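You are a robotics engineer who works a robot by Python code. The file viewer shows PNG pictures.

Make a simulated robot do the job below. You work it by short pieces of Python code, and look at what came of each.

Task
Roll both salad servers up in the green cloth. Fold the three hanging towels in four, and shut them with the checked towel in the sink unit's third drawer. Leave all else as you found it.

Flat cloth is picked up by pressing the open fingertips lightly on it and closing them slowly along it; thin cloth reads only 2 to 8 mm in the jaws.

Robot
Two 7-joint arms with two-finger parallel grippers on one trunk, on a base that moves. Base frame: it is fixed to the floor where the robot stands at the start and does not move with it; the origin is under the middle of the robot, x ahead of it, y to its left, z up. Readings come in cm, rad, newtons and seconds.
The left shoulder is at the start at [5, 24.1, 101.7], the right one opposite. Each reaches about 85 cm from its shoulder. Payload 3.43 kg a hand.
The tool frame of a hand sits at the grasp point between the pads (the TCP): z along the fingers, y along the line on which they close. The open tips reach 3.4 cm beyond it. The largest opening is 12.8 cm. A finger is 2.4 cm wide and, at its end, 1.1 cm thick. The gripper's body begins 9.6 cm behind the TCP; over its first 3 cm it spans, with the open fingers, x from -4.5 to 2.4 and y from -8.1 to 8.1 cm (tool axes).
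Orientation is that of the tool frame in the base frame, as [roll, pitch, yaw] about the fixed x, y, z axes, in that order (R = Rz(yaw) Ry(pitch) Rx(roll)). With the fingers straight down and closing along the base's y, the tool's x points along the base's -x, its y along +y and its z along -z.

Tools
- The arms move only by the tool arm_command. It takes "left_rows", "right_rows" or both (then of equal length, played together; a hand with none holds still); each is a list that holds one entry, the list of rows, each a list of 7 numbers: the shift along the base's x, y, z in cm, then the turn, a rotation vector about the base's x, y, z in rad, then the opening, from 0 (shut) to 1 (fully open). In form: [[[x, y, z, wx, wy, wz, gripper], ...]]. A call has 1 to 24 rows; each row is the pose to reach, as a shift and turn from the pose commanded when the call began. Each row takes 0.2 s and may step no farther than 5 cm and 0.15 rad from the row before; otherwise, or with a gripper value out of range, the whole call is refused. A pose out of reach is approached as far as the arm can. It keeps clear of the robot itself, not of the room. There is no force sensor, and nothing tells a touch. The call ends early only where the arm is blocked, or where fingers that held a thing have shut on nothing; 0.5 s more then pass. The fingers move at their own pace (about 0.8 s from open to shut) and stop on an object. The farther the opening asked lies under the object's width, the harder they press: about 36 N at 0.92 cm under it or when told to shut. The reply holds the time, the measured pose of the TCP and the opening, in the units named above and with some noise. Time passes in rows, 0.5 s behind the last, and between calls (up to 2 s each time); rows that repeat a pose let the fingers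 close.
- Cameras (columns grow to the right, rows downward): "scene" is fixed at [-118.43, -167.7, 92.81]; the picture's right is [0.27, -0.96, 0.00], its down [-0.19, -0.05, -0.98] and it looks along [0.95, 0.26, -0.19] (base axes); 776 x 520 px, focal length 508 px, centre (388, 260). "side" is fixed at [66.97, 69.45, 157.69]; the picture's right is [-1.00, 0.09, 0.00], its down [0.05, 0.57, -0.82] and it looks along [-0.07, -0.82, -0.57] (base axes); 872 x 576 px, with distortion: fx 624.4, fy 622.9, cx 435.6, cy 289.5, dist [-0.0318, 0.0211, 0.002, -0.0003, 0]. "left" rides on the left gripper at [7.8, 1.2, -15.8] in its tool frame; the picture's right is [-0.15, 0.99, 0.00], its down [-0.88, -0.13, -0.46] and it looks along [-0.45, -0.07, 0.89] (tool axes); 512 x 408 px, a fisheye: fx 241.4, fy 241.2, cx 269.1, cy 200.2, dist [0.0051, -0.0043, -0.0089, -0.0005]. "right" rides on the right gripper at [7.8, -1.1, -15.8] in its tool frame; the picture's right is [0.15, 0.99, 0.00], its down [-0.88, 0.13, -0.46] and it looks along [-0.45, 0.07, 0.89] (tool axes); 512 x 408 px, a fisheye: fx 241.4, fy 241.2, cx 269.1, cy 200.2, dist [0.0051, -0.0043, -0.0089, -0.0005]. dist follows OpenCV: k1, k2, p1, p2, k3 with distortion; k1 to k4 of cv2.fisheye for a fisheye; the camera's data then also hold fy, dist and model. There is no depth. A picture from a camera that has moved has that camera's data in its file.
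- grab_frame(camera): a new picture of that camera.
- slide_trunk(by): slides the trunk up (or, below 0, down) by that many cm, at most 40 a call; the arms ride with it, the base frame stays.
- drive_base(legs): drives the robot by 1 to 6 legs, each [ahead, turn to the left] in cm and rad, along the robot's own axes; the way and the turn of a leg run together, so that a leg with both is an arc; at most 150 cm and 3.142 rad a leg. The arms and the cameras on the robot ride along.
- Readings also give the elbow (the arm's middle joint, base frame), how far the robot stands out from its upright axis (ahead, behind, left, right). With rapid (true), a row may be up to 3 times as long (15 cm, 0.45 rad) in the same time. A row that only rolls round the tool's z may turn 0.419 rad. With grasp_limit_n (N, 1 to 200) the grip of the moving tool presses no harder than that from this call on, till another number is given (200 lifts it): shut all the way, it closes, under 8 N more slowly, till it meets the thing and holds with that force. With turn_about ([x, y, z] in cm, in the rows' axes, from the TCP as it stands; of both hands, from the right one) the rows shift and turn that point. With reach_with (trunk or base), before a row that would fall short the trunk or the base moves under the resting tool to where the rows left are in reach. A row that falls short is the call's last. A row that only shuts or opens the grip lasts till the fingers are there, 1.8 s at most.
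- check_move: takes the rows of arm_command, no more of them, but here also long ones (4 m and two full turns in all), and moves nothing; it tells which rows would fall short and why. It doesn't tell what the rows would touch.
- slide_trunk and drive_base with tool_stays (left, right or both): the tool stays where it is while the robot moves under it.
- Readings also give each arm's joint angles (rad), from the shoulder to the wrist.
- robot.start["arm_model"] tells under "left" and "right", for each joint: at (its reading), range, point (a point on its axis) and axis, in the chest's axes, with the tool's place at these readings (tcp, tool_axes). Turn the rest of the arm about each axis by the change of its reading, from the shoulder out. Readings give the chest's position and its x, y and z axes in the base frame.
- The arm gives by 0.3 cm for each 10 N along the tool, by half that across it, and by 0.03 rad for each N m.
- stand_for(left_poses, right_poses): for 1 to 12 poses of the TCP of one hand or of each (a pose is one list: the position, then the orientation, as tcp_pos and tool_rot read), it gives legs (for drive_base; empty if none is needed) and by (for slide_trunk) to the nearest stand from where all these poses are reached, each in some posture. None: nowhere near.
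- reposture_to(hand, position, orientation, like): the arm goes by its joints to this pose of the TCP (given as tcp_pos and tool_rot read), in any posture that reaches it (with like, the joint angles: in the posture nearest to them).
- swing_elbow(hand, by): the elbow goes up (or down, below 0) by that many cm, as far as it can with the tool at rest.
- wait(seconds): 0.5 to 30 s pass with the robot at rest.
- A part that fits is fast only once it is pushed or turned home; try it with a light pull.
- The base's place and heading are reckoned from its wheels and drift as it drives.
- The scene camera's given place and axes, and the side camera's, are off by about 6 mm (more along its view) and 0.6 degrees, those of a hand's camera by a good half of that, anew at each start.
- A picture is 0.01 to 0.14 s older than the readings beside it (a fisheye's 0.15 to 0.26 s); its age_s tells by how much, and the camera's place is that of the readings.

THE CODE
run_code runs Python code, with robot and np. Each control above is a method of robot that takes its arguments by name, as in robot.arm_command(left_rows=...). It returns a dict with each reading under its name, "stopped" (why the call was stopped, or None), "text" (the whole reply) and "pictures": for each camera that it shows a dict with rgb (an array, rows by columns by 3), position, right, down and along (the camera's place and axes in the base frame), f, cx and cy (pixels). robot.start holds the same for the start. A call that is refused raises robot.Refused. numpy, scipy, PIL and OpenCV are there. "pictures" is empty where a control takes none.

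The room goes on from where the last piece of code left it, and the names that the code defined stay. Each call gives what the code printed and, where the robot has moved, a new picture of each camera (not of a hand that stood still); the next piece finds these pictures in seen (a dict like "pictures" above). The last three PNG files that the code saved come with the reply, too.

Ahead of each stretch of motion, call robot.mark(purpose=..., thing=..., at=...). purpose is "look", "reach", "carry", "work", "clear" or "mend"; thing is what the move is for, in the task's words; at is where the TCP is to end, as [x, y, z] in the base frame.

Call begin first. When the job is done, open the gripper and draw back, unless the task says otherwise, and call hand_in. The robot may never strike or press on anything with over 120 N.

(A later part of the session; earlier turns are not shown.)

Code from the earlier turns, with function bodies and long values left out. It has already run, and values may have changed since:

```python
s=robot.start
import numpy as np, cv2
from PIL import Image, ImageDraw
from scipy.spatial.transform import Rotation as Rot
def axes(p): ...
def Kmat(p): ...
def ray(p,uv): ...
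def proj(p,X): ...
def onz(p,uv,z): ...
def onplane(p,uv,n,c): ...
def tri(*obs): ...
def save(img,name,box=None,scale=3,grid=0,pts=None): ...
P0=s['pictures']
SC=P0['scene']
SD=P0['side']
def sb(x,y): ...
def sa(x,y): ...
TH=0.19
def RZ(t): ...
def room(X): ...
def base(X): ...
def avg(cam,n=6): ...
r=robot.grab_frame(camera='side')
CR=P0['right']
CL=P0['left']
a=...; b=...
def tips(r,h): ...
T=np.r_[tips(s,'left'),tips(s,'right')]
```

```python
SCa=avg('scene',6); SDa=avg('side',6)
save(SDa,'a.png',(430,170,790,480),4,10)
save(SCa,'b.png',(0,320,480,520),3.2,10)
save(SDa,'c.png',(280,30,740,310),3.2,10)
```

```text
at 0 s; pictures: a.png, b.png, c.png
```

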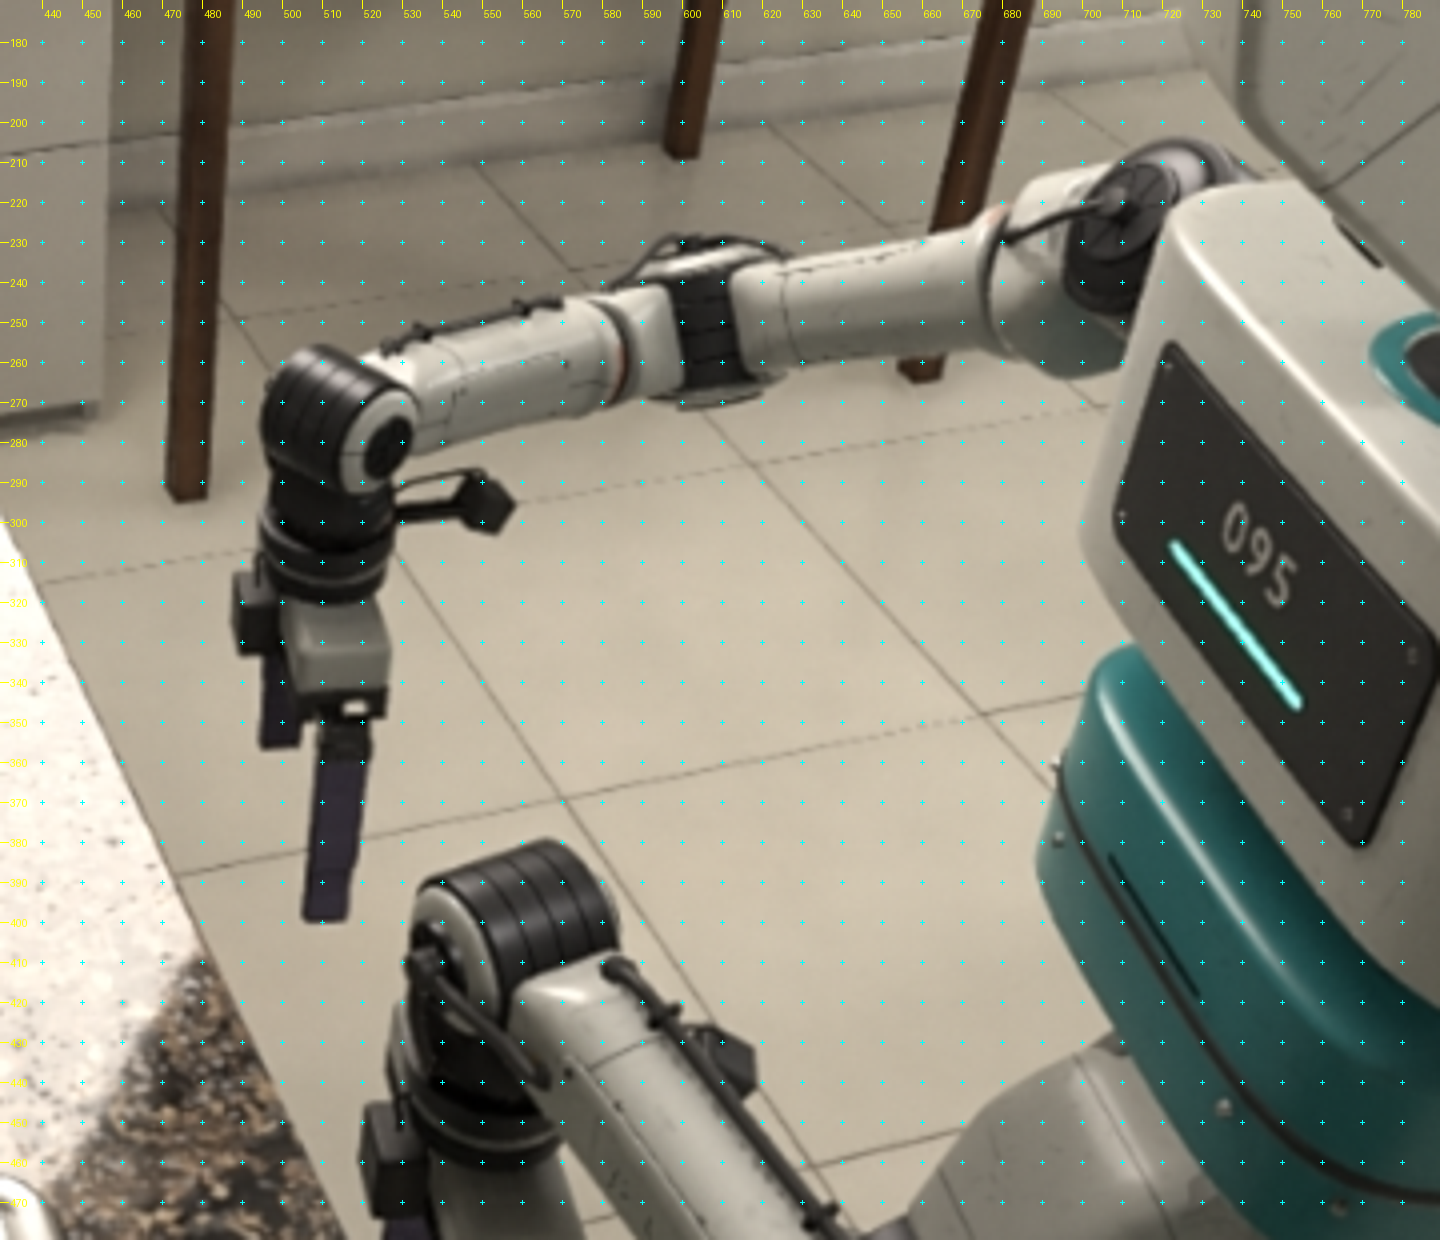

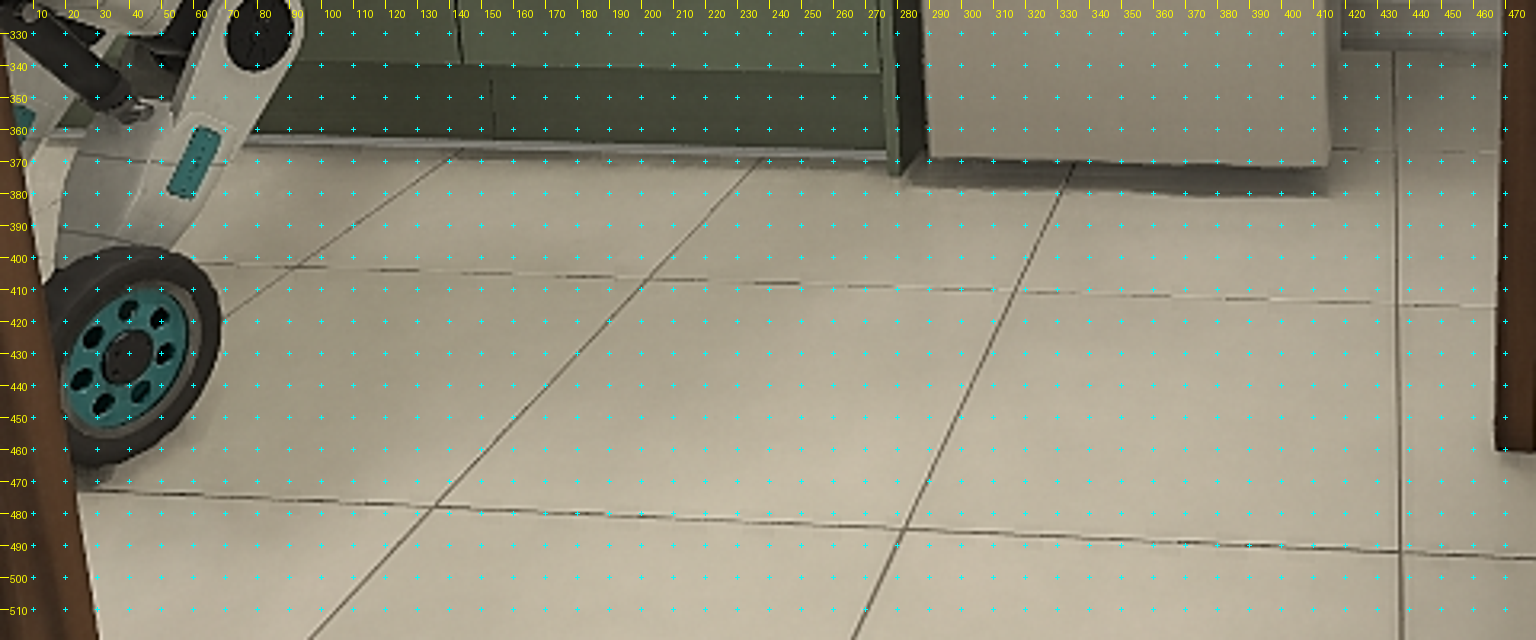

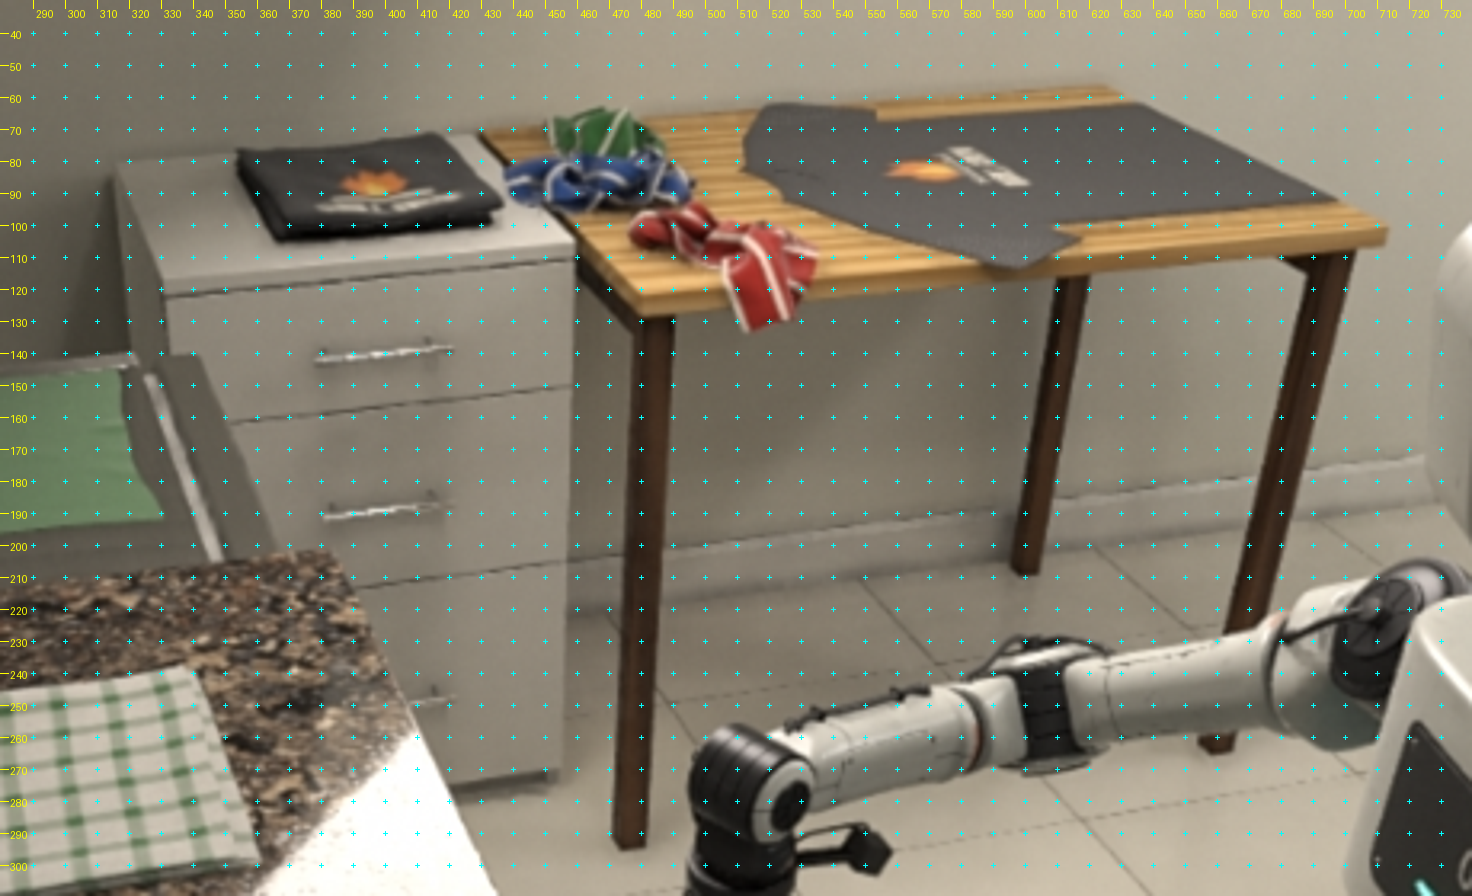

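```python
from scipy.optimize import least_squares
tiles=[('SD',(570.5,369.3)),('SD',(676,348)),('SD',(618,285.7)),('SD',(571.5,239.5)),('SD',(485.5,248.5)),('SD',(631,461.5)),
 ('SC',(91.5,403)),('SC',(202.5,406.7)),('SC',(316.5,410.7)),('SC',(436,414.7)),('SC',(135.3,478)),('SC',(282,485)),('SC',(437.2,492)),
 ('CR',(222,86.7)),('CR',(354,84.2)),('CR',(452,97.5)),('CR',(111.6,106)),('CL',(233.5,69)),('CL',(128,121)),('CL',(358.5,34.5)),('CL',(450,27.7))]
cams={'SD':SD,'SC':SC,'CR':CR,'CL':CL}
idx=[]
for c,uv in tiles:
    X=room(onz(cams[c],uv,0)); i=round((X[0]-27.5)/45.3); j=round((X[1]+8.3)/45.3); idx.append((i,j)); print(c,X,i,j)
def adj(p,d):
    q=dict(p); R=Rot.from_rotvec(d[3:]).as_matrix(); q['position']=p['position']+d[:3]
    for k in('right','down','along'): q[k]=R@p[k]
    return q
def toolpt(r,h,x): return np.array(r[h+'_tcp_pos'])+Rot.from_euler('xyz',r[h+'_tool_rot']).as_matrix()@np.array(x,float)
known=[('SC',(70,232.4),toolpt(s,'left',(0,6.8,3.4))),('SC',(97.5,233.6),toolpt(s,'left',(0,-6.8,3.4))),('SC',(145.3,240.2),toolpt(s,'right',(0,6.8,3.4))),('SC',(175.5,241.3),toolpt(s,'right',(0,-6.8,3.4))),
 ('SD',(510.5,400),toolpt(s,'right',(0,7.1,3.4))),('SD',(499.5,356.5),toolpt(s,'right',(0,-6.4,3.4))),('SD',(531.5,485.5),toolpt(s,'left',(0,-6.4,3.4)))]
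shared=[[('SC',sb(1082,122)),('SD',sa(280,72))],[('SC',sb(1080,133)),('SD',sa(130,80))],[('SC',sb(596,374)),('SD',(383,202))],[('SC',sb(475,283)),('SD',sa(203,895))],[('SC',sb(627,278)),('SD',sa(262,697))],
 [('SC',(223,291)),('CR',(201.5,217)),('CL',(104,237))],[('SC',(177.5,290.7)),('CR',(294,214))],[('SC',(220.7,262.5)),('CL',(81,265.5))],[('SC',(175,262)),('CR',(300.5,251))],[('SC',(218.5,228.3)),('CL',(50.5,307))],
 [('SC',(144,339.5)),('CL',(247,171))],[('SC',(137.5,276.7)),('CL',(235,219.5))],[('SC',(292.5,274)),('CR',(73.5,227.5))]]
X0=np.array([tri(*[(cams[c],uv) for c,uv in o])[0] for o in shared])
names=list(cams)
def res(x):
    C={n:adj(cams[n],x[6*i:6*i+6]) for i,n in enumerate(names)}; th,u0,v0,T=x[24:28]; Xs=x[28:].reshape(-1,3); r=[]
    for (c,uv),(i,j) in zip(tiles,idx): r+=list((proj(C[c],RZ(th)@np.array([u0+i*T,v0+j*T,0]))-uv)/0.5)
    for c,uv,X in known: r+=list((proj(C[c],X)-uv)/0.7)
    for o,X in zip(shared,Xs):
        for c,uv in o: r+=list((proj(C[c],X)-uv)/1.0)
    for i,n in enumerate(names):
        k=1 if n[0]=='S' else .5
        r+=list(x[6*i:6*i+3]/(0.5*k))+list(x[6*i+3:6*i+6]/(0.008*k))
    # counter edge along room v at one height, wall likewise
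    a=onz(C['SD'],(383,202),90)@RZ(th); b=onz(C['SD'],(541,575),90)@RZ(th); r.append((a[0]-b[0])/1.0)
    return np.array(r)
sol=least_squares(res,np.r_[np.zeros(24),0.19,27.5,-8.3,45.3,X0.ravel()],loss='soft_l1')
x=sol.x; print(np.round(x[:24].reshape(4,6),4).tolist(),x[24:28].round(4).tolist()); print(res(x))
DC={n:x[6*i:6*i+6] for i,n in enumerate(names)}; TH=x[24]
print(room(x[28:].reshape(-1,3)))
```

```text
SD [-17.97 -99.19   0.  ] -1 -2
SD [-63.47 -99.06   0.  ] -2 -2
SD [ -63.46 -144.26    0.  ] -2 -3
SD [ -61.83 -187.76    0.  ] -2 -4
SD [ -17.1  -191.22    0.  ] -1 -4
SD [-17.13 -54.     0.  ] -1 -1
SC [ 24.93 -12.74   0.  ] 0 0
SC [ 25.48 -57.07   0.  ] 0 -1
SC [  25.88 -101.27    0.  ] 0 -2
SC [  26.42 -146.12    0.  ] 0 -3
SC [-19.06 -56.59   0.  ] -1 -1
SC [ -18.81 -100.98    0.  ] -1 -2
SC [ -18.36 -145.92    0.  ] -1 -3
CR [ 27.43 -53.65   0.  ] 0 -1
CR [27.27 -8.74  0.  ] 0 0
CR [26.9  36.51  0.  ] 0 1
CR [ 27.33 -98.9    0.  ] 0 -2
CL [26.57 -8.35  0.  ] 0 0
CL [ 26.67 -53.81   0.  ] 0 -1
CL [26.7  37.05  0.  ] 0 1
CL [26.75 82.71  0.  ] 0 2
[[0.0397, 0.4259, -0.0491, 0.001, 0.0029, 0.002], [0.0742, 0.2652, 0.1217, 0.0092, 0.0003, 0.0067], [-0.0014, 0.0772, 0.1425, 0.0017, 0.0001, -0.0012], [0.1387, 0.0337, -0.4818, 0.001, -0.0038, 0.0017]] [0.1915, 27.2422, -8.3447, 45.1973]
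[-0.74 -0.03 -2.46  0.39 -1.95  0.09  1.27 -4.28  5.24  2.26  3.65 -0.83  0.15  0.01 -1.24  0.03  0.22 -0.25  0.08 -0.22 -0.35  0.1   0.42 -0.18 -0.09  0.27
 -0.29 -0.69  0.81 -0.4  -0.27  0.76  0.14  0.45  0.15  0.74 -0.13  0.22  0.27  0.05 -0.49 -0.12  0.54  0.08 -0.3  -0.23  0.47 -0.12 -0.08 -0.06 -0.16 -0.98
  0.05  1.22  0.07  1.67 -0.04  0.22  0.01 -0.12  0.09 -0.5  -0.01  0.23 -0.56  2.07 -0.18 -0.71 -0.09  0.19 -0.02 -0.07 -0.36  1.34 -0.07 -0.35 -0.05 -0.14
 -0.16  0.25  0.15 -0.43  0.2  -0.07  0.09 -0.06  0.16 -0.37  0.13 -0.21  0.   -0.    0.   -0.    0.13 -0.61  0.2  -0.27  0.48 -0.25  0.19 -0.35 -0.28  0.24
 -0.08  0.15 -0.09  0.17 -0.09  0.08  0.08  0.85 -0.1   0.12  0.36  0.25  0.15  0.53  0.24  1.14  0.03  0.83 -0.01  0.31  0.57  0.42  0.02 -0.3   0.55  0.13
 -1.93  0.24 -0.95  0.41 -2.15]
[[ 105.78 -130.25  123.99]
 [ 115.95 -129.57  124.08]
 [  54.2   -76.59   90.35]
 [ 105.64  -43.24  103.58]
 [ 105.35  -65.45  103.43]
 [  54.24  -53.62   39.32]
 [  54.31  -33.56   39.14]
 [  54.32  -53.6    51.76]
 [  54.22  -33.57   51.67]
 [  54.14  -53.81   66.35]
 [  58.51  -13.7    15.29]
 [  58.12  -13.65   44.07]
 [  51.78  -84.78   47.47]]
at 0 s; pictures: none, as the robot has not moved
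```

```python
SDc=adj(SDa,DC['SD']); SCc=adj(SCa,DC['SC'])
for n,uv,z in [('counter front right',(383,202),90),('counter front',(541,575),90),('wall',(103,240),90),('wall2',(17,523),90),
 ('check1',(180,257),91.5),('check2',(338,238),91),('check3',(361,298),91),('check4',(171,324),91),
 ('green1',(207,153),85),('green2',(316,145),85),('green3',(330,191),85),('green4',(204,205),85),('green f mid',(321,172),85),
 ('fridge far front',(322,141),85),('door far',(342,141),84.8),('fridge far back',(150,157),85),
 ('spoon end',(177.5,203),86),('spoon tip',(182,166),85.7),('spoon l',(173.5,172),85.7),('spoon r',(189.5,171),85.7),('fork tip',(246,214),85.7),('fork h',(145,230),86),
 ('sink corner',(437,465),90),('sink edge',(130,528),90),('table leg',(476,294),0),('table leg2',(659,264),0),('table corner',(478,122),75),('unit corner',(455,273),0)]:
    print(n,room(onz(SDc,uv,z)))
for n,a,b in [('door far corner',(412.8,184),(342,141)),('top far front',(414,181),(322,141)),('spoon end',(345,176.3),(177.5,203)),('spoon tip',(395,176.3),(182,166)),('fork tip',(310,178),(246,214)),('teal far',(395.5,138),(160,114))]:
    X,e=tri((SCc,a),(SDc,b)); print(n,room(X),e)
print('wheel',onz(SCc,(30,467),0),onz(SCc,(39.5,430.5),8.5),'knee',onplane(SCc,(94,326),(0,1,0),-20))
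print('belly',tri((SCc,(44,211)),(SDc,(689,385))), onplane(SCc,(44,211),(0,1,0),-10),onplane(SDc,(699,305),(0,1,0),-15))
open('kin.py','w').write('''
AM=robot.start['arm_model']
def fk(h,q):
    m=AM[h]; R=np.eye(3); t=np.zeros(3); P=[];A=[]
    for i in range(7):
        a=np.array(m['axis'][i],float); a/=np.linalg.norm(a); p=np.array(m['point'][i],float)
        P.append(R@p+t); A.append(R@a)
        Ri=Rot.from_rotvec(a*(q[i]-m['at'][i])).as_matrix(); t=R@(p-Ri@p)+t; R=R@Ri
    return R@np.array(m['tcp'])+t, R@np.array(m['tool_axes']).T, np.array(P), np.array(A)
def ik(h,p,R,q0,it=60,w=0.0):
    q=np.array(q0,float); lim=np.array(AM[h]['range'])
    for k in range(it):
        t,Rr,P,A=fk(h,q); e=np.r_[(p-t)/25,Rot.from_matrix(R@Rr.T).as_rotvec()]
        if np.linalg.norm(e)<1e-4: break
        J=np.r_[np.cross(A,t-P).T/25,A.T]
        W=np.ones(7)
        for rep in range(2):
            Jw=J*W; dq=W*(Jw.T@np.linalg.solve(Jw@Jw.T+1e-3*np.eye(6),e))
            W[((q>=lim[:,1]-0.021)&(dq>0))|((q<=lim[:,0]+0.021)&(dq<0))]=0
        dq*=min(1,0.4/max(1e-9,np.abs(dq).max())); q=np.clip(q+dq,lim[:,0]+.02,lim[:,1]-.02)
    return q,np.linalg.norm(e)
def toolR(z,y):
    z=np.array(z,float);z/=np.linalg.norm(z); y=np.array(y,float); y=y-z*(y@z); y/=np.linalg.norm(y)
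    return np.c_[np.cross(y,z),y,z]
def rv(a,t): return Rot.from_rotvec(np.array(a,float)/np.linalg.norm(a)*t).as_matrix()
DOWN=toolR((0,0,-1),(0,1,0))
def ori(yaw=0,tilt=0,roll=0):
    # degrees; yaw about z of the DOWN pose, tilt: fingers swing toward own forward, roll: about own forward axis (+: body leans right)
    return rv((0,0,1),np.radians(yaw))@rv((1,0,0),np.radians(roll))@rv((0,1,0),-np.radians(tilt))@DOWN
''')
exec(open('kin.py').read())
print(fk('left',s['left_joint angles'])[0], ori(0,30)[:,2], ori(0,0,30)[:,2])
```

```text
counter front right [ 54.11 -76.9   90.  ]
counter front [56.26 20.73 90.  ]
wall [116.18 -75.77  90.  ]
wall2 [116.05  -3.17  90.  ]
check1 [ 99.22 -61.11  91.5 ]
check2 [ 67.23 -60.89  91.  ]
check3 [ 66.46 -37.74  91.  ]
check4 [ 99.74 -39.01  91.  ]
green1 [  96.49 -133.29   85.  ]
green2 [  64.11 -130.58   85.  ]
green3 [ 64.47 -96.88  85.  ]
green4 [ 96.59 -97.58  85.  ]
green f mid [  65.2  -109.83   85.  ]
fridge far front [  61.89 -133.42   85.  ]
door far [  55.8  -132.22   84.8 ]
fridge far back [ 112.84 -134.88   85.  ]
spoon end [102.88 -98.51  86.  ]
spoon tip [ 103.05 -123.44   85.7 ]
spoon l [ 105.14 -119.72   85.7 ]
spoon r [ 100.83 -119.17   85.7 ]
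fork tip [ 86.32 -88.15  85.7 ]
fork h [109.49 -85.86  86.  ]
sink corner [63.39  2.21 90.  ]
sink edge [102.43   1.38  90.  ]
table leg [   0.08 -154.89    0.  ]
table leg2 [ -91.78 -155.02    0.  ]
table corner [  -0.47 -163.15   75.  ]
unit corner [   3.92 -173.5     0.  ]
door far corner [  55.54 -134.22   83.91] [0.11, 0.11]
top far front [  61.81 -134.41   84.68] [0.06, 0.06]
spoon end [102.95 -98.98  85.69] [0.08, 0.08]
spoon tip [ 103.08 -123.7    85.52] [0.07, 0.07]
fork tip [ 86.12 -85.74  86.09] [0.73, 0.73]
teal far [ 105.37 -123.47  102.54] [1.32, 1.32]
wheel [-11.39 -19.81   0.  ] [ -4.85 -17.42   8.5 ] knee [ 18.16 -20.    36.53]
belly (array([ 12.72, -10.68,  77.52]), [0.21, 0.21]) [ 13.56 -10.    77.46] [ 12.47 -15.    92.68]
[ 43.51   6.63 -32.82] [ 0.5   0.   -0.87] [ 0.    0.5  -0.87]
at 0 s; pictures: none, as the robot has not moved
```

```python
open('mot.py','w').write('''
LAST=robot.start; CMD={}; GR={'left':1.0,'right':1.0}; HIST=[]
def meas(h,r=None):
    r=r or LAST
    return room(r[h+'_tcp_pos']), RZ(TH).T@Rot.from_euler('xyz',r[h+'_tool_rot']).as_matrix()
def sync(hs=('left','right')):
    for h in hs: CMD[h]=meas(h)
def stand(r=None):
    r=r or LAST; x,y,t=r['robot x, y, heading']; p=room([x,y,0]); return p[0],p[1],t-TH
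def chest(r=None):
    r=r or LAST; return room(r['chest position']), RZ(TH).T@np.array(r['chest axes']).T
def status():
    for h in('left','right'):
        p,R=meas(h); c,Rc=CMD[h]
        print(h,'tcp',p,'tip',p+3.4*R[:,2],'err',p-c,'rot err',np.round(Rot.from_matrix(R@Rc.T).as_rotvec(),3).tolist(),'w',LAST[h+'_grip_width'],'q',LAST[h+'_joint angles'],'elbow',room(LAST[h+'_elbow']))
    print('t',LAST['time'],'stand',np.round(stand(),3).tolist(),'chest z',LAST['chest position'][2],'out',LAST['stands out'],'stopped',LAST['stopped'])
def W(tip=None,R=None,w=None,n=None,v=None,tcp=None):
    return dict(tip=tip,R=R,w=w,n=n,v=v,tcp=tcp)
def plan(L=None,Rr=None,v=4.0,om=0.13):
    ws={h:x for h,x in(('left',L),('right',Rr)) if x is not None}
    cur={h:(CMD[h][0]+3.4*CMD[h][1][:,2],CMD[h][1],GR[h]) for h in ws}; out={h:[] for h in ws}
    for k in range(max(len(x) for x in ws.values())):
        nx={}; n=1
        for h in ws:
            w=ws[h][k] if k<len(ws[h]) and ws[h][k] else W()
            R=cur[h][1] if w['R'] is None else w['R']
            p=np.array(w['tip'],float) if w['tip'] is not None else (np.array(w['tcp'],float)+3.4*R[:,2] if w['tcp'] is not None else cur[h][0])
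            g=cur[h][2] if w['w'] is None else float(np.clip(w['w']/12.8,0,1)); nx[h]=(p,R,g)
            a=Rot.from_matrix(R@cur[h][1].T).magnitude(); d=max(np.linalg.norm(p-cur[h][0]),np.linalg.norm(p-3.4*R[:,2]-cur[h][0]+3.4*cur[h][1][:,2]))
            n=max(n,w['n'] or 1,int(np.ceil(d/(w['v'] or v)-1e-6)),int(np.ceil(a/om-1e-6)))
        for h in ws:
            r=Rot.from_matrix(nx[h][1]@cur[h][1].T).as_rotvec()
            for i in range(1,n+1):
                f=i/n; R=Rot.from_rotvec(r*f).as_matrix()@cur[h][1]
                out[h].append((cur[h][0]+f*(nx[h][0]-cur[h][0])-3.4*R[:,2],R,cur[h][2]+f*(nx[h][2]-cur[h][2])))
            cur[h]=nx[h]
    return out
def torows(h,seq):
    c,Rc=CMD[h]
    return [[[float(a) for a in np.r_[base(p-c),base(Rot.from_matrix(R@Rc.T).as_rotvec()),min(1,max(0,g))]] for p,R,g in seq]]
def check(pl):
    n=len(next(iter(pl.values()))); idx=sorted(set(np.linspace(0,n-1,min(n,24)).round().astype(int)))
    r=robot.check_move(**{h+'_rows':torows(h,[x[i] for i in idx]) for h,x in pl.items()}); print(n,'rows:',r['text']); return r
def play(pl,quiet=False,**kw):
    global LAST
    n=len(next(iter(pl.values()))); k=int(np.ceil(n/24)); ed=np.linspace(0,n,k+1).round().astype(int)
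    for a,b in zip(ed[:-1],ed[1:]):
        LAST=robot.arm_command(**{h+'_rows':torows(h,x[a:b]) for h,x in pl.items()},**kw); HIST.append(LAST)
        for h,x in pl.items(): CMD[h]=(x[b-1][0],x[b-1][1]); GR[h]=x[b-1][2]
        bad=LAST['stopped'] or any(np.linalg.norm(meas(h)[0]-CMD[h][0])>1.5 for h in pl)
        if bad:
            print('!! stopped',LAST['stopped'],LAST['text']); status(); sync(list(pl)); raise RuntimeError('stopped')
    if not quiet: status()
    return LAST
def go(L=None,R=None,v=4.0,om=0.13,**kw): return play(plan(L,R,v,om),**kw)
def mark(purpose,thing,at): robot.mark(purpose=purpose,thing=thing,at=[float(round(a,1)) for a in base(at)])
def other(f,**kw):
    global LAST
    LAST=f(**kw); HIST.append(LAST); sync(); status(); return LAST
def rcam(p,d=None):
    q=dict(p)
    if d is not None: q=adj(q,d)
    for k in('position','right','down','along'): q[k]=room(q[k])
    return q
def reach(h,tip,R,st,cz,q0=None):
    Rs=RZ(st[2]); c=np.array([st[0],st[1],cz]); p=Rs.T@(np.array(tip,float)-3.4*R[:,2]-c); best=None
    seeds=[q0] if q0 is not None else [np.r_[AM[h]['at'][:6],x] for x in(-2,0,2)]
    for s_ in seeds:
        q,e=ik(h,p,Rs.T@R,s_)
        if best is None or e<best[1]-1e-4: best=(q,e)
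    q,e=best; P=fk(h,q)[2]
    return q.round(2),round(e,3),'elbow',(c+Rs@P[3]).round(1),'ext',round(float(np.linalg.norm(P[5]-P[1])),1)
''')
exec(open('mot.py').read()); sync(); status()
st=(33,-112,0); cz=120.5
for n,h,tip,R in [('hoverL','left',(79,-92,100),ori(0,12)),('hoverR','right',(74,-134,100),ori(0,12)),('fork','left',(94.5,-86,84.8),ori(0,0)),('forkplace','left',(81.5,-124,85),ori(180,0)),
   ('spoon','left',(103,-111,84.8),ori(-65,40)),('spoonplace','left',(77,-124,86),ori(0,40)),('edgeN','left',(70,-131,84.8),ori(0,15)),('edgeF','right',(91,-132,84.8),ori(0,10))]:
    print(n,reach(h,tip,R,st,cz))
```

```text
left tcp [44.01 -1.72 68.82] tip [44.01 -1.72 65.42] err [0. 0. 0.] rot err [0.0, 0.0, 0.0] w 12.79 q [1.129, 0.393, -1.314, 1.7, 1.176, -1.691, 1.229] elbow [37.73 27.52 89.6 ]
right tcp [ 36.22 -38.14  67.04] tip [ 36.22 -38.15  63.64] err [0. 0. 0.] rot err [0.0, 0.0, 0.0] w 12.79 q [0.593, 0.859, -0.641, 1.85, 1.031, -1.794, 0.642] elbow [  8.96 -49.41  85.  ]
t 0.0 stand [0.194, -0.048, -0.192] chest z 101.66 out [48.0, 28.0, 40.0, 54.0] stopped None
hoverL (array([ 1.23,  0.75, -0.95,  2.01,  1.29, -1.93,  1.08]), np.float64(0.0), 'elbow', array([ 60.8, -67.9, 113.5]), 'ext', 36.1)
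hoverR (array([ 1.12,  0.85, -0.82,  2.21,  1.34, -1.99,  1.15]), np.float64(0.0), 'elbow', array([  58. , -158.4,  112.2]), 'ext', 31.0)
fork (array([ 1.76,  0.28, -2.54,  0.85, -0.75,  1.08, -2.88]), np.float64(0.0), 'elbow', array([ 67.9, -80.3, 124.5]), 'ext', 57.2)
forkplace (array([ 1.25, -0.28, -1.33,  0.85,  1.13, -1.6 , -2.05]), np.float64(0.0), 'elbow', array([ 66. , -98.3, 111.8]), 'ext', 57.2)
spoon (array([ 1.15,  0.06, -0.83,  0.51,  1.34, -1.06, -0.99]), np.float64(0.0), 'elbow', array([ 66.8, -87.4, 109. ]), 'ext', 60.0)
spoonplace (array([ 0.9 , -0.15, -1.49,  1.65,  0.19, -1.81,  1.53]), np.float64(0.0), 'elbow', array([ 61.9, -94.4, 101.7]), 'ext', 44.3)
edgeN (array([ 1.04, -0.38, -1.43,  1.31,  0.73, -1.76,  1.55]), np.float64(0.0), 'elbow', array([  62.3, -101.3,  106.5]), 'ext', 50.8)
edgeF (array([ 0.76,  0.19, -0.38,  1.39,  0.38, -1.87,  0.35]), np.float64(0.0), 'elbow', array([  60.3, -141.3,   99.5]), 'ext', 49.3)
at 0 s; pictures: none, as the robot has not moved
```

```python
mark('reach','salad servers',(79.5,-95,103))
other(robot.slide_trunk,by=19)
def rob(p):
    u,v,t=stand(); return np.array([u,v,0])+RZ(t)@np.array(p,float)
hd=np.degrees(stand()[2])
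pl=plan([W(rob((46,20,101)),ori(hd,15))],[W(rob((43,-20,101)),ori(hd,18))])
check(pl); play(pl)
```

```text
left tcp [44.01 -1.72 87.74] tip [44.01 -1.72 84.34] err [0. 0. 0.] rot err [0.0, 0.0, 0.0] w 12.79 q [1.131, 0.394, -1.316, 1.698, 1.178, -1.691, 1.229] elbow [ 37.73  27.52 108.5 ]
right tcp [ 36.24 -38.14  85.97] tip [ 36.24 -38.15  82.57] err [0. 0. 0.] rot err [0.0, 0.0, 0.0] w 12.79 q [0.595, 0.859, -0.641, 1.85, 1.031, -1.796, 0.642] elbow [  8.96 -49.41 103.9 ]
t 2.9 stand [0.194, -0.048, -0.192] chest z 120.56 out [48.0, 28.0, 40.0, 54.0] stopped None
6 rows: every row is in reach
left tcp [ 48.29  10.95 104.35] tip [ 49.14  10.79 101.06] err [-0.02 -0.    0.07] rot err [0.002, 0.003, -0.002] w 12.79 q [1.395, 0.829, -1.141, 2.047, 1.356, -1.789, 1.129] elbow [ 35.3   39.71 117.7 ]
right tcp [ 37.43 -27.69 104.23] tip [ 38.46 -27.91 101.  ] err [-0.11  0.01 -0.  ] rot err [-0.005, 0.001, -0.0] w 12.79 q [1.337, 0.88, -1.084, 2.224, 1.325, -1.815, 1.229] elbow [ 16.4  -50.95 116.8 ]
t 4.5 stand [0.194, -0.048, -0.192] chest z 120.74 out [47.0, 28.0, 52.0, 54.0] stopped None
at 4 s; pictures: scene, right, left, side
```

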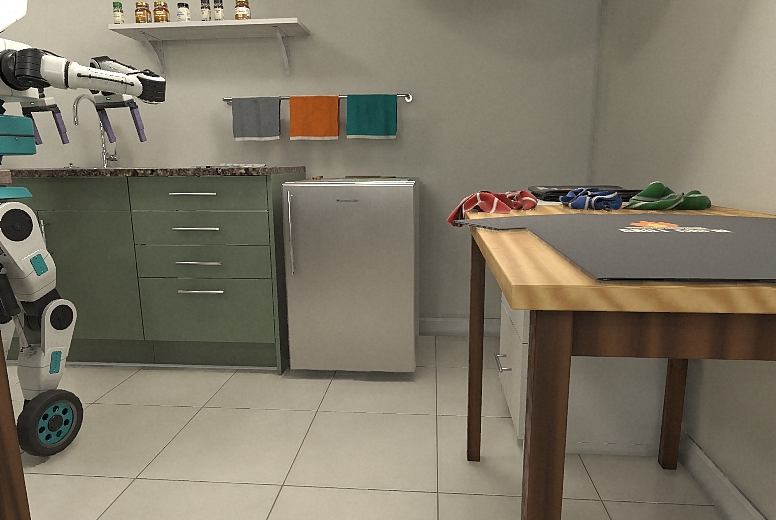

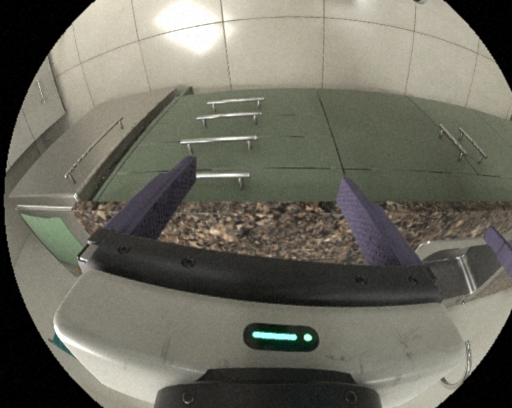

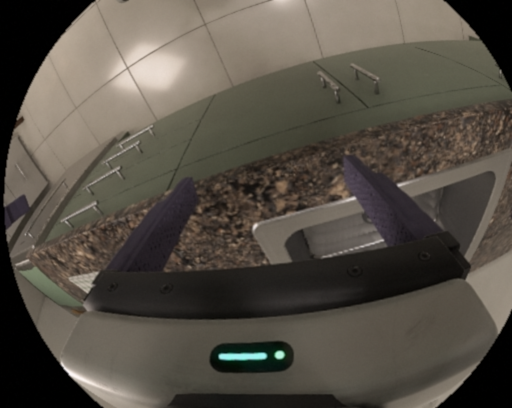

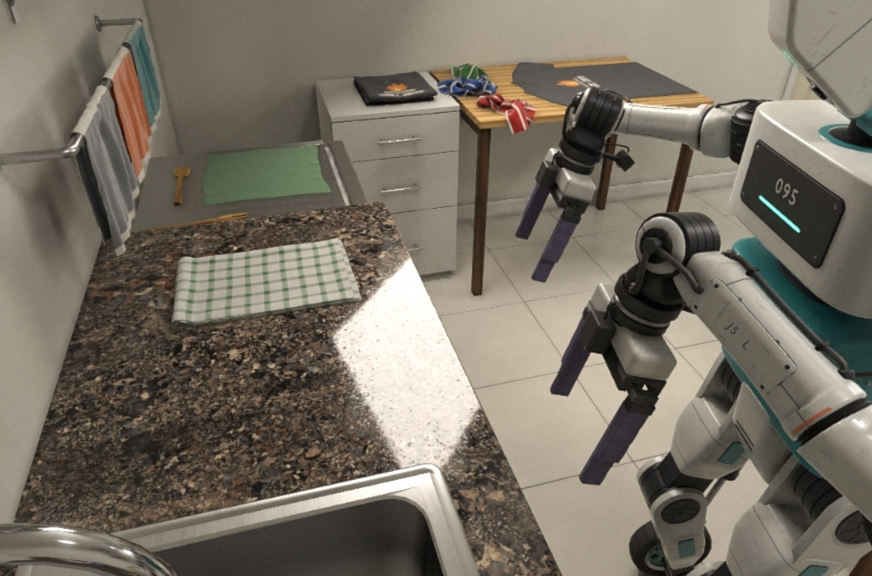

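```python
def simlegs(st,legs):
    u,v,t=st; out=[]
    for d,a in legs:
        for i in range(50):
            t+=a/100; u+=d/50*np.cos(t); v+=d/50*np.sin(t); t+=a/100
            out.append((u,v,t))
    return np.array(out)
st=stand()
def mk(x): return [[10*abs(x[0]),x[0]],[x[1],0],[24*abs(st[2]+x[0]),-(st[2]+x[0])]]
so=least_squares(lambda x:simlegs(st,mk(x))[-1,:2]-(35.5,-115),[-1.35,80]); legs=[[float(a),float(b)] for a,b in mk(so.x)]; print(legs,simlegs(st,legs)[49::50])
mark('reach','salad servers',(81.5,-95,104))
r=other(robot.drive_base,legs=legs); print(r['text'])
```

```text
[[13.390254751531431, -1.3390254751531432], [82.5354404949129, 0.0], [36.7557348509317, 1.5314889521221544]] [[   8.27   -9.47   -1.53]
 [  11.52  -91.94   -1.53]
 [  35.5  -115.      0.  ]]
left tcp [  73.82 -114.44  104.35] tip [  74.58 -114.88  101.07] err [0. 0. 0.] rot err [0.0, 0.0, 0.0] w 12.79 q [1.393, 0.831, -1.14, 2.053, 1.353, -1.787, 1.133] elbow [ 70.8  -82.99 117.6 ]
right tcp [  51.15 -147.59  104.29] tip [  52.06 -148.11  101.05] err [0. 0. 0.] rot err [0.0, 0.0, 0.0] w 12.79 q [1.335, 0.881, -1.079, 2.22, 1.326, -1.813, 1.227] elbow [  23.56 -162.76  116.7 ]
t 20.8 stand [24.318, -109.234, -0.519] chest z 120.74 out [47.0, 28.0, 53.0, 54.0] stopped stopped in leg 3: the robot was blocked; the commanded pose is now the measured one
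time: 20.8
left_tcp_pos: [94.25, -98.3, 104.35]
left_tool_rot: [3.142, 0.262, 2.812]
left_grip_width: 12.79
left_joint angles: [1.393, 0.831, -1.14, 2.053, 1.353, -1.787, 1.133]
left_elbow: [85.3, -68.0, 117.6]
right_tcp_pos: [78.3, -135.16, 104.29]
right_tool_rot: [3.14, 0.312, 2.81]
right_grip_width: 12.79
right_joint angles: [1.335, 0.881, -1.079, 2.22, 1.326, -1.813, 1.227]
right_elbow: [54.1, -155.3, 116.7]
trunk travel left (down, up): [-37.9, 2.2]
robot x, y, heading: [44.66, -102.61, -0.328]
stands out: [47.0, 28.0, 53.0, 54.0]
chest position: [44.92, -102.59, 120.74]
chest axes: [[0.9466, -0.3225, -0.0003], [0.3225, 0.9466, 0.0], [0.0003, -0.0001, 1.0]]
stopped in leg 3: the robot was blocked; the commanded pose is now the measured one
at 21 s; pictures: scene, right, left, side
```

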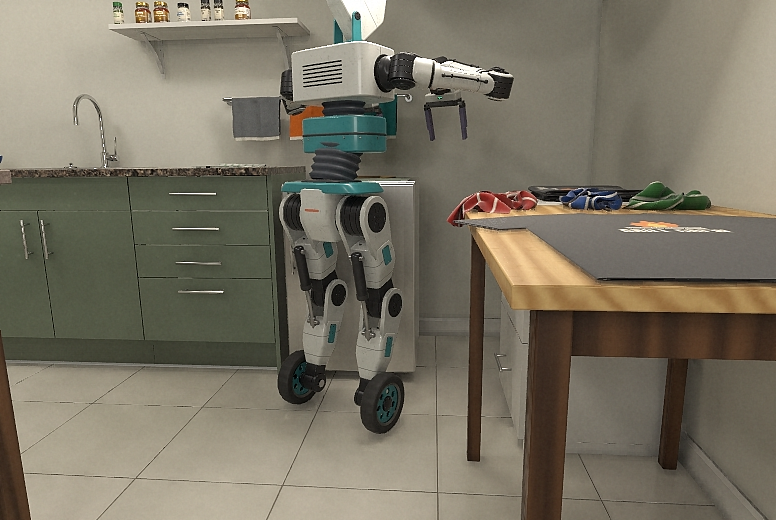

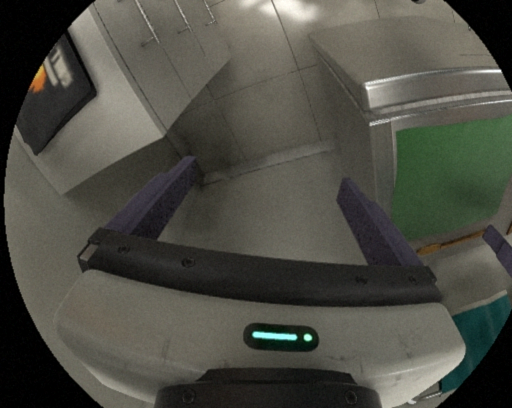

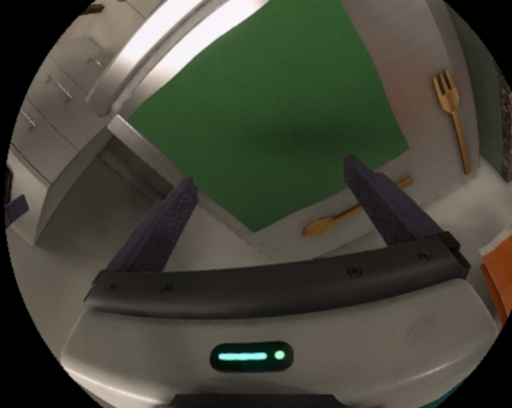

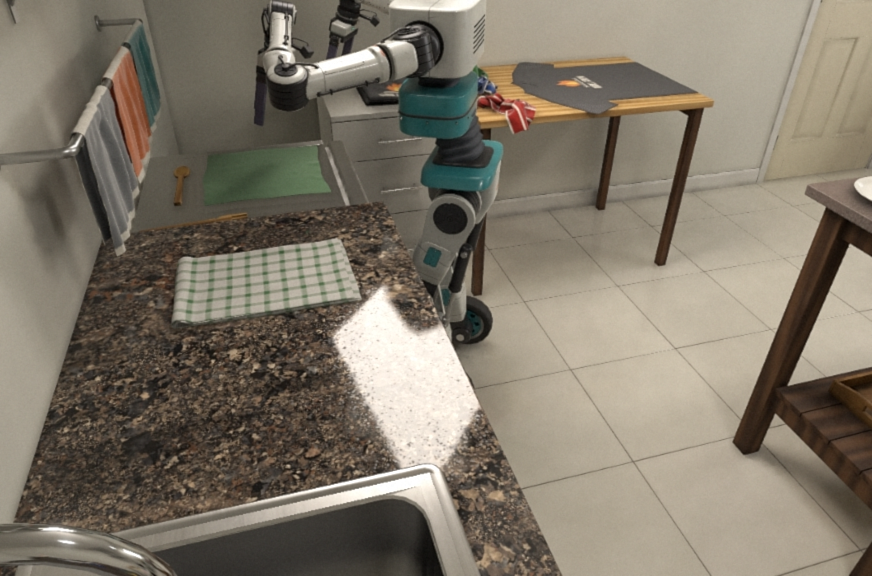

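```python
A=seen
def HC(h,p=None): return rcam(p or seen[h])
SDr=rcam(SDc); SCr=rcam(SCc)
def FX(c,p=None):
    q=dict(SDr if c=='side' else SCr); q['rgb']=(p or seen[c])['rgb']; return q
L1=HC('left'); R1=HC('right')
T=np.r_[tips(LAST,'left'),tips(LAST,'right')]
save(L1,'a.png',None,3,20)
save(R1,'b.png',(280,0,512,300),4,10)
save(FX('scene'),'c.png',(250,40,530,440),3.5,10,proj(SCc,np.r_[T,[[44.66,-102.61,0]]]))
```

```text
at 21 s; pictures: a.png, b.png, c.png
```

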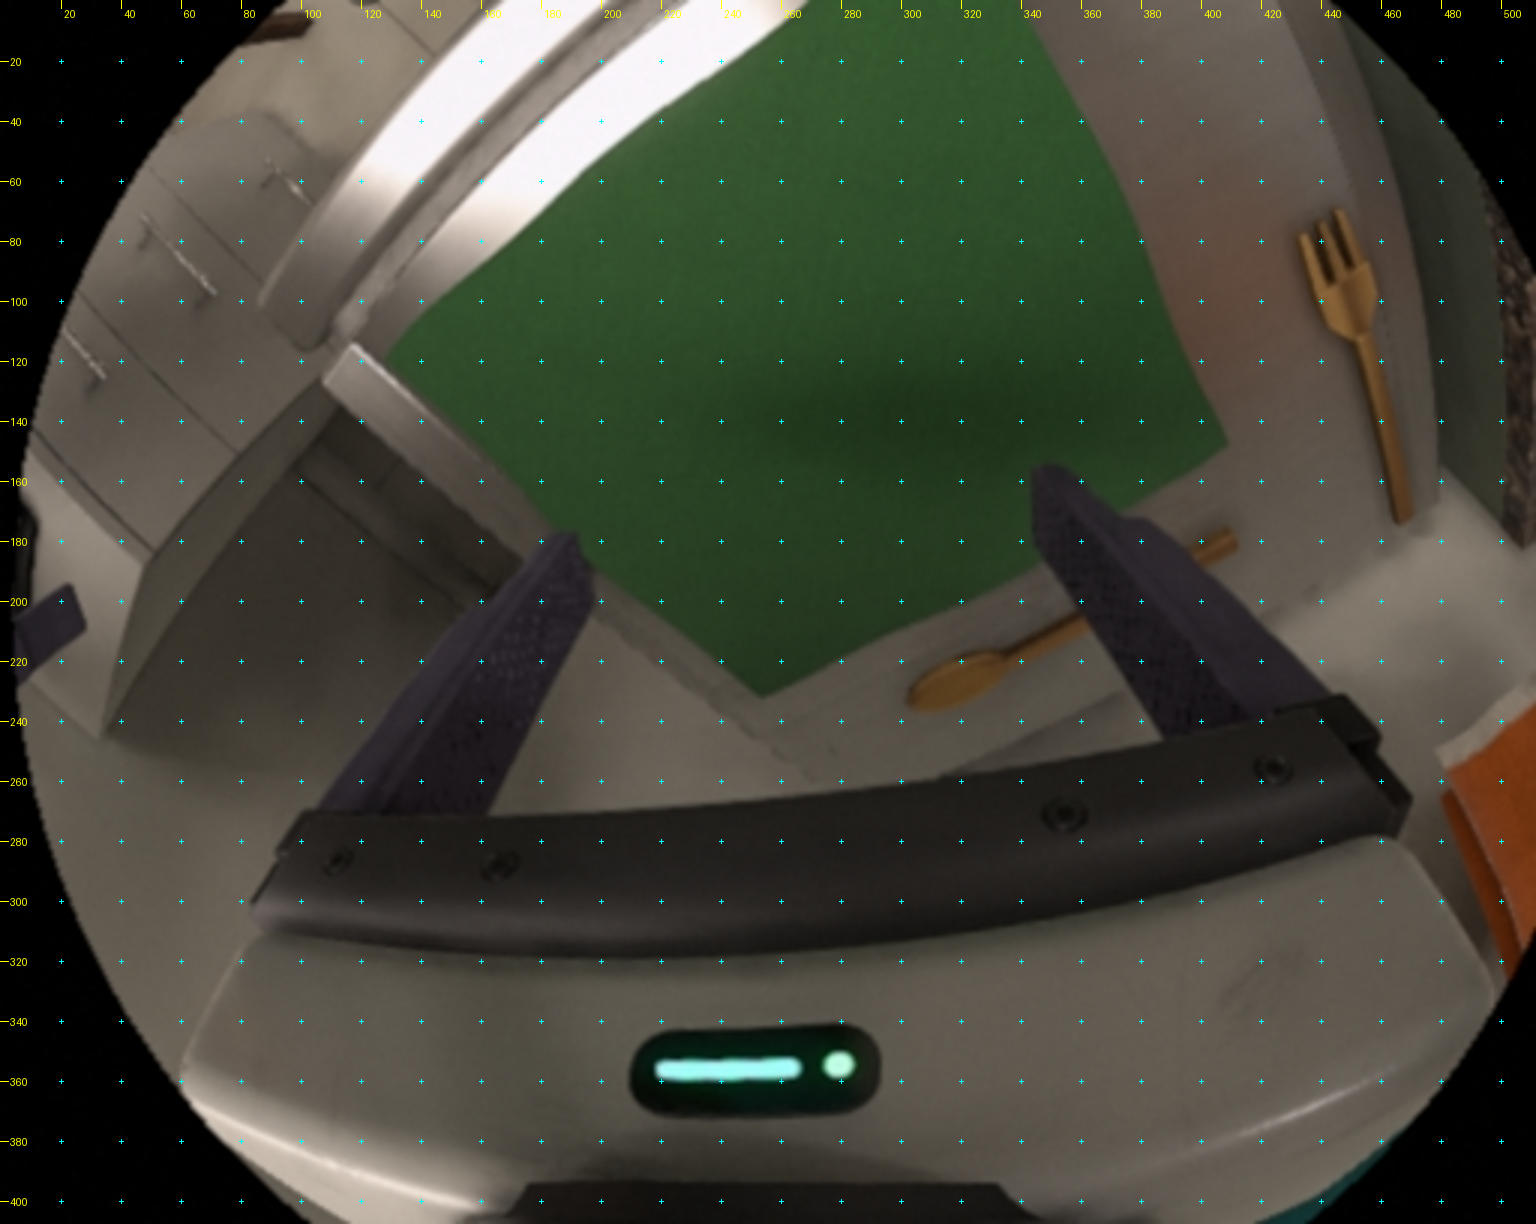

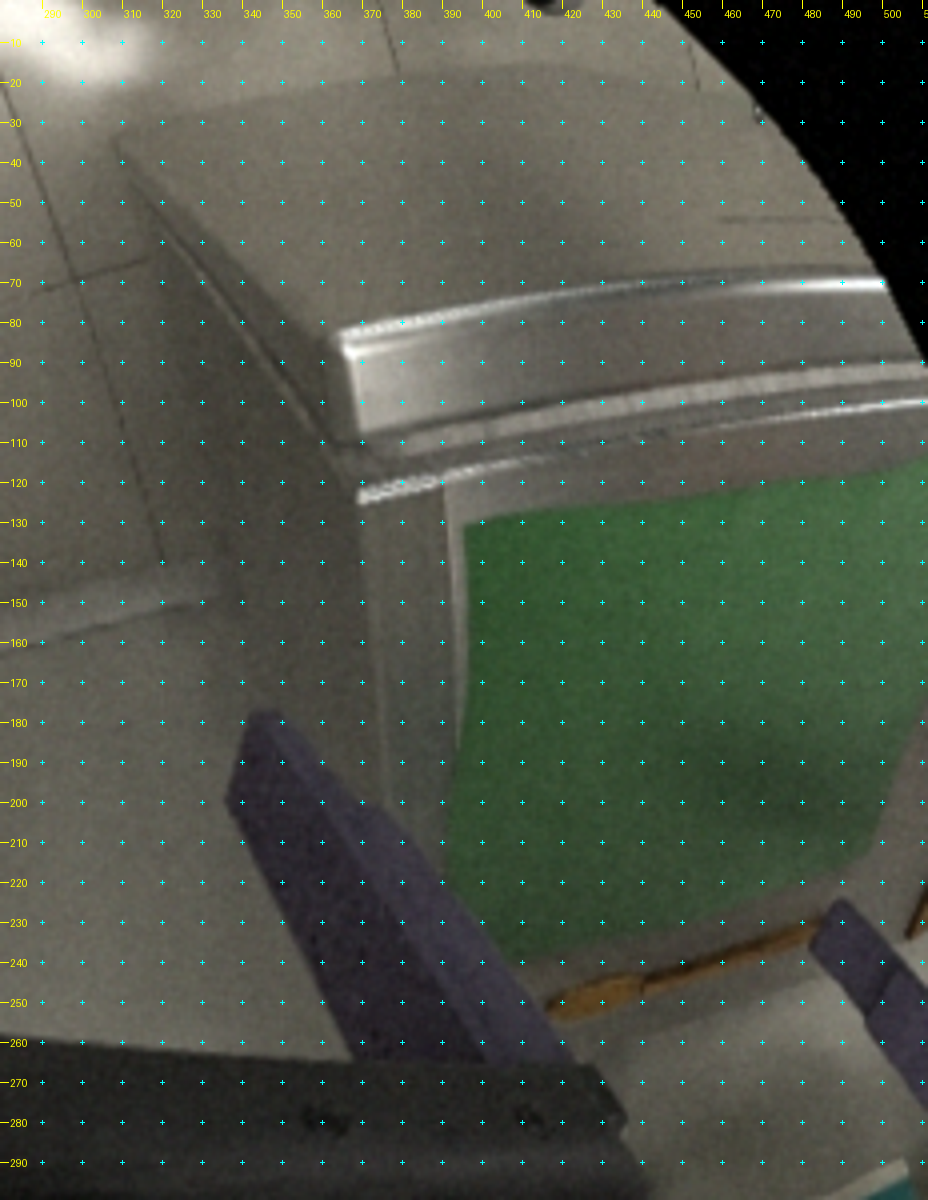

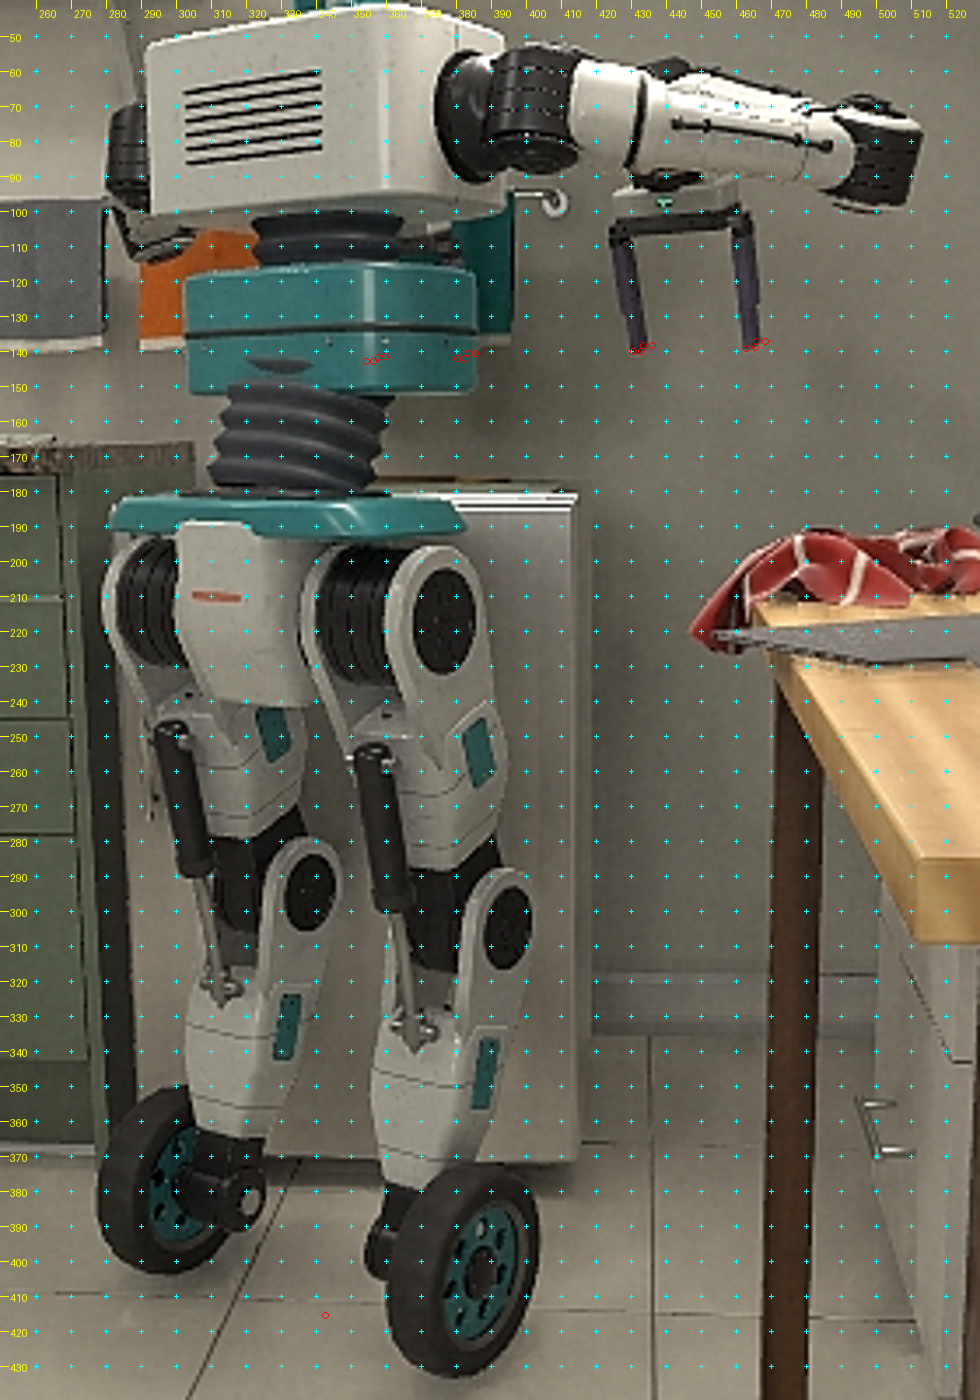

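```python
for n,a,b in [('door corner',(86,101),(364.5,84)),('top corner',(107.5,127),(369,124)),('cloth NR',(128,119.5),(395.5,130.5)),('spoon tip',(302,232),(414,253))]:
    print(n,tri((L1,a),(R1,b)))
for n,a,b in [('cloth FL',(409,147),(204,205)),('cloth FR',(253.7,232),(207,153)),('cloth NR',(128,119.5),(316,145)),('spoon end',(411,178.5),(177.5,203))]:
    print(n,tri((L1,a),(SDr,b)),onz(L1,a,84.8),onz(SDr,b,84.8))
print('wheels',onz(SCr,(297,403.5),0),onz(SCr,(380,432.5),0))
def ortho(p,box,z,name,s=20,grid=5,ret=False):
    # top view: picture up = +u, left = +v ; box=(u0,u1,v0,v1)
    u=np.arange(box[1],box[0],-1/s); v=np.arange(box[3],box[2],-1/s); V,U=np.meshgrid(v,u)
    X=np.c_[U.ravel(),V.ravel(),np.full(U.size,z)]
    c=(X-p['position'])@axes(p).T
    if p.get('model')=='fisheye': uv=proj(p,X)
    else:
        x=c[:,0]/c[:,2];y=c[:,1]/c[:,2]; r2=x*x+y*y; k=p.get('dist',np.zeros(5)); f=1+k[0]*r2+k[1]*r2*r2
        uv=np.c_[p['f']*(x*f+2*k[2]*x*y+k[3]*(r2+2*x*x))+p['cx'],p.get('fy',p['f'])*(y*f+k[2]*(r2+2*y*y)+2*k[3]*x*y)+p['cy']]
    uv[c[:,2]<0]=-10
    img=cv2.remap(p['rgb'],uv[:,0].reshape(U.shape).astype('f4'),uv[:,1].reshape(U.shape).astype('f4'),cv2.INTER_CUBIC)
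    if ret: return img,U,V
    img=(255*(img/255.)**0.75).astype('u1')
    im=Image.fromarray(img); d=ImageDraw.Draw(im)
    for a in range(int(np.ceil(box[0]/grid))*grid,int(box[1])+1,grid):
        y=(box[1]-a)*s; d.text((2,y-5),str(a),fill=(255,255,0))
        for b in range(int(np.ceil(box[2]/grid))*grid,int(box[3])+1,grid):
            x=(box[3]-b)*s; d.line([x-3,y,x+3,y],fill=(0,255,255)); d.line([x,y-3,x,y+3],fill=(0,255,255))
    for b in range(int(np.ceil(box[2]/grid))*grid,int(box[3])+1,grid): d.text(((box[3]-b)*s-10,2),str(b),fill=(255,255,0))
    im.save(name)
ortho(L1,(50,118,-142,-74),85,'a.png',16)
ortho(SDr,(50,118,-142,-74),85,'b.png',16)
save(FX('side'),'c.png',(380,60,540,380),4,10)
```

```text
door corner (array([  52.58, -134.79,   84.38]), [0.16, 0.16])
top corner (array([  58.81, -135.39,   84.93]), [0.19, 0.19])
cloth NR (array([  61.  , -131.27,   85.15]), [0.14, 0.14])
spoon tip (array([ 100.65, -125.48,   84.78]), [0.48, 0.48])
cloth FL (array([ 95.98, -97.98,  84.15]), [0.91, 0.91]) [ 94.19 -98.14  84.8 ] [ 96.64 -98.01  84.8 ]
cloth FR (array([  95.92, -134.71,   83.52]), [1.13, 1.13]) [  93.34 -132.84   84.8 ] [  96.54 -133.81   84.8 ]
cloth NR (array([  62.44, -131.49,   84.72]), [1.59, 1.59]) [  60.86 -131.42   84.8 ] [  64.07 -131.1    84.8 ]
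spoon end (array([102.67, -99.93,  84.8 ]), [0.67, 0.67]) [101.68 -99.9   84.8 ] [ 103.27 -101.1    84.8 ]
wheels [ 32.37 -89.78   0.  ] [  13.14 -124.39    0.  ]
at 21 s; pictures: a.png, b.png, c.png
```

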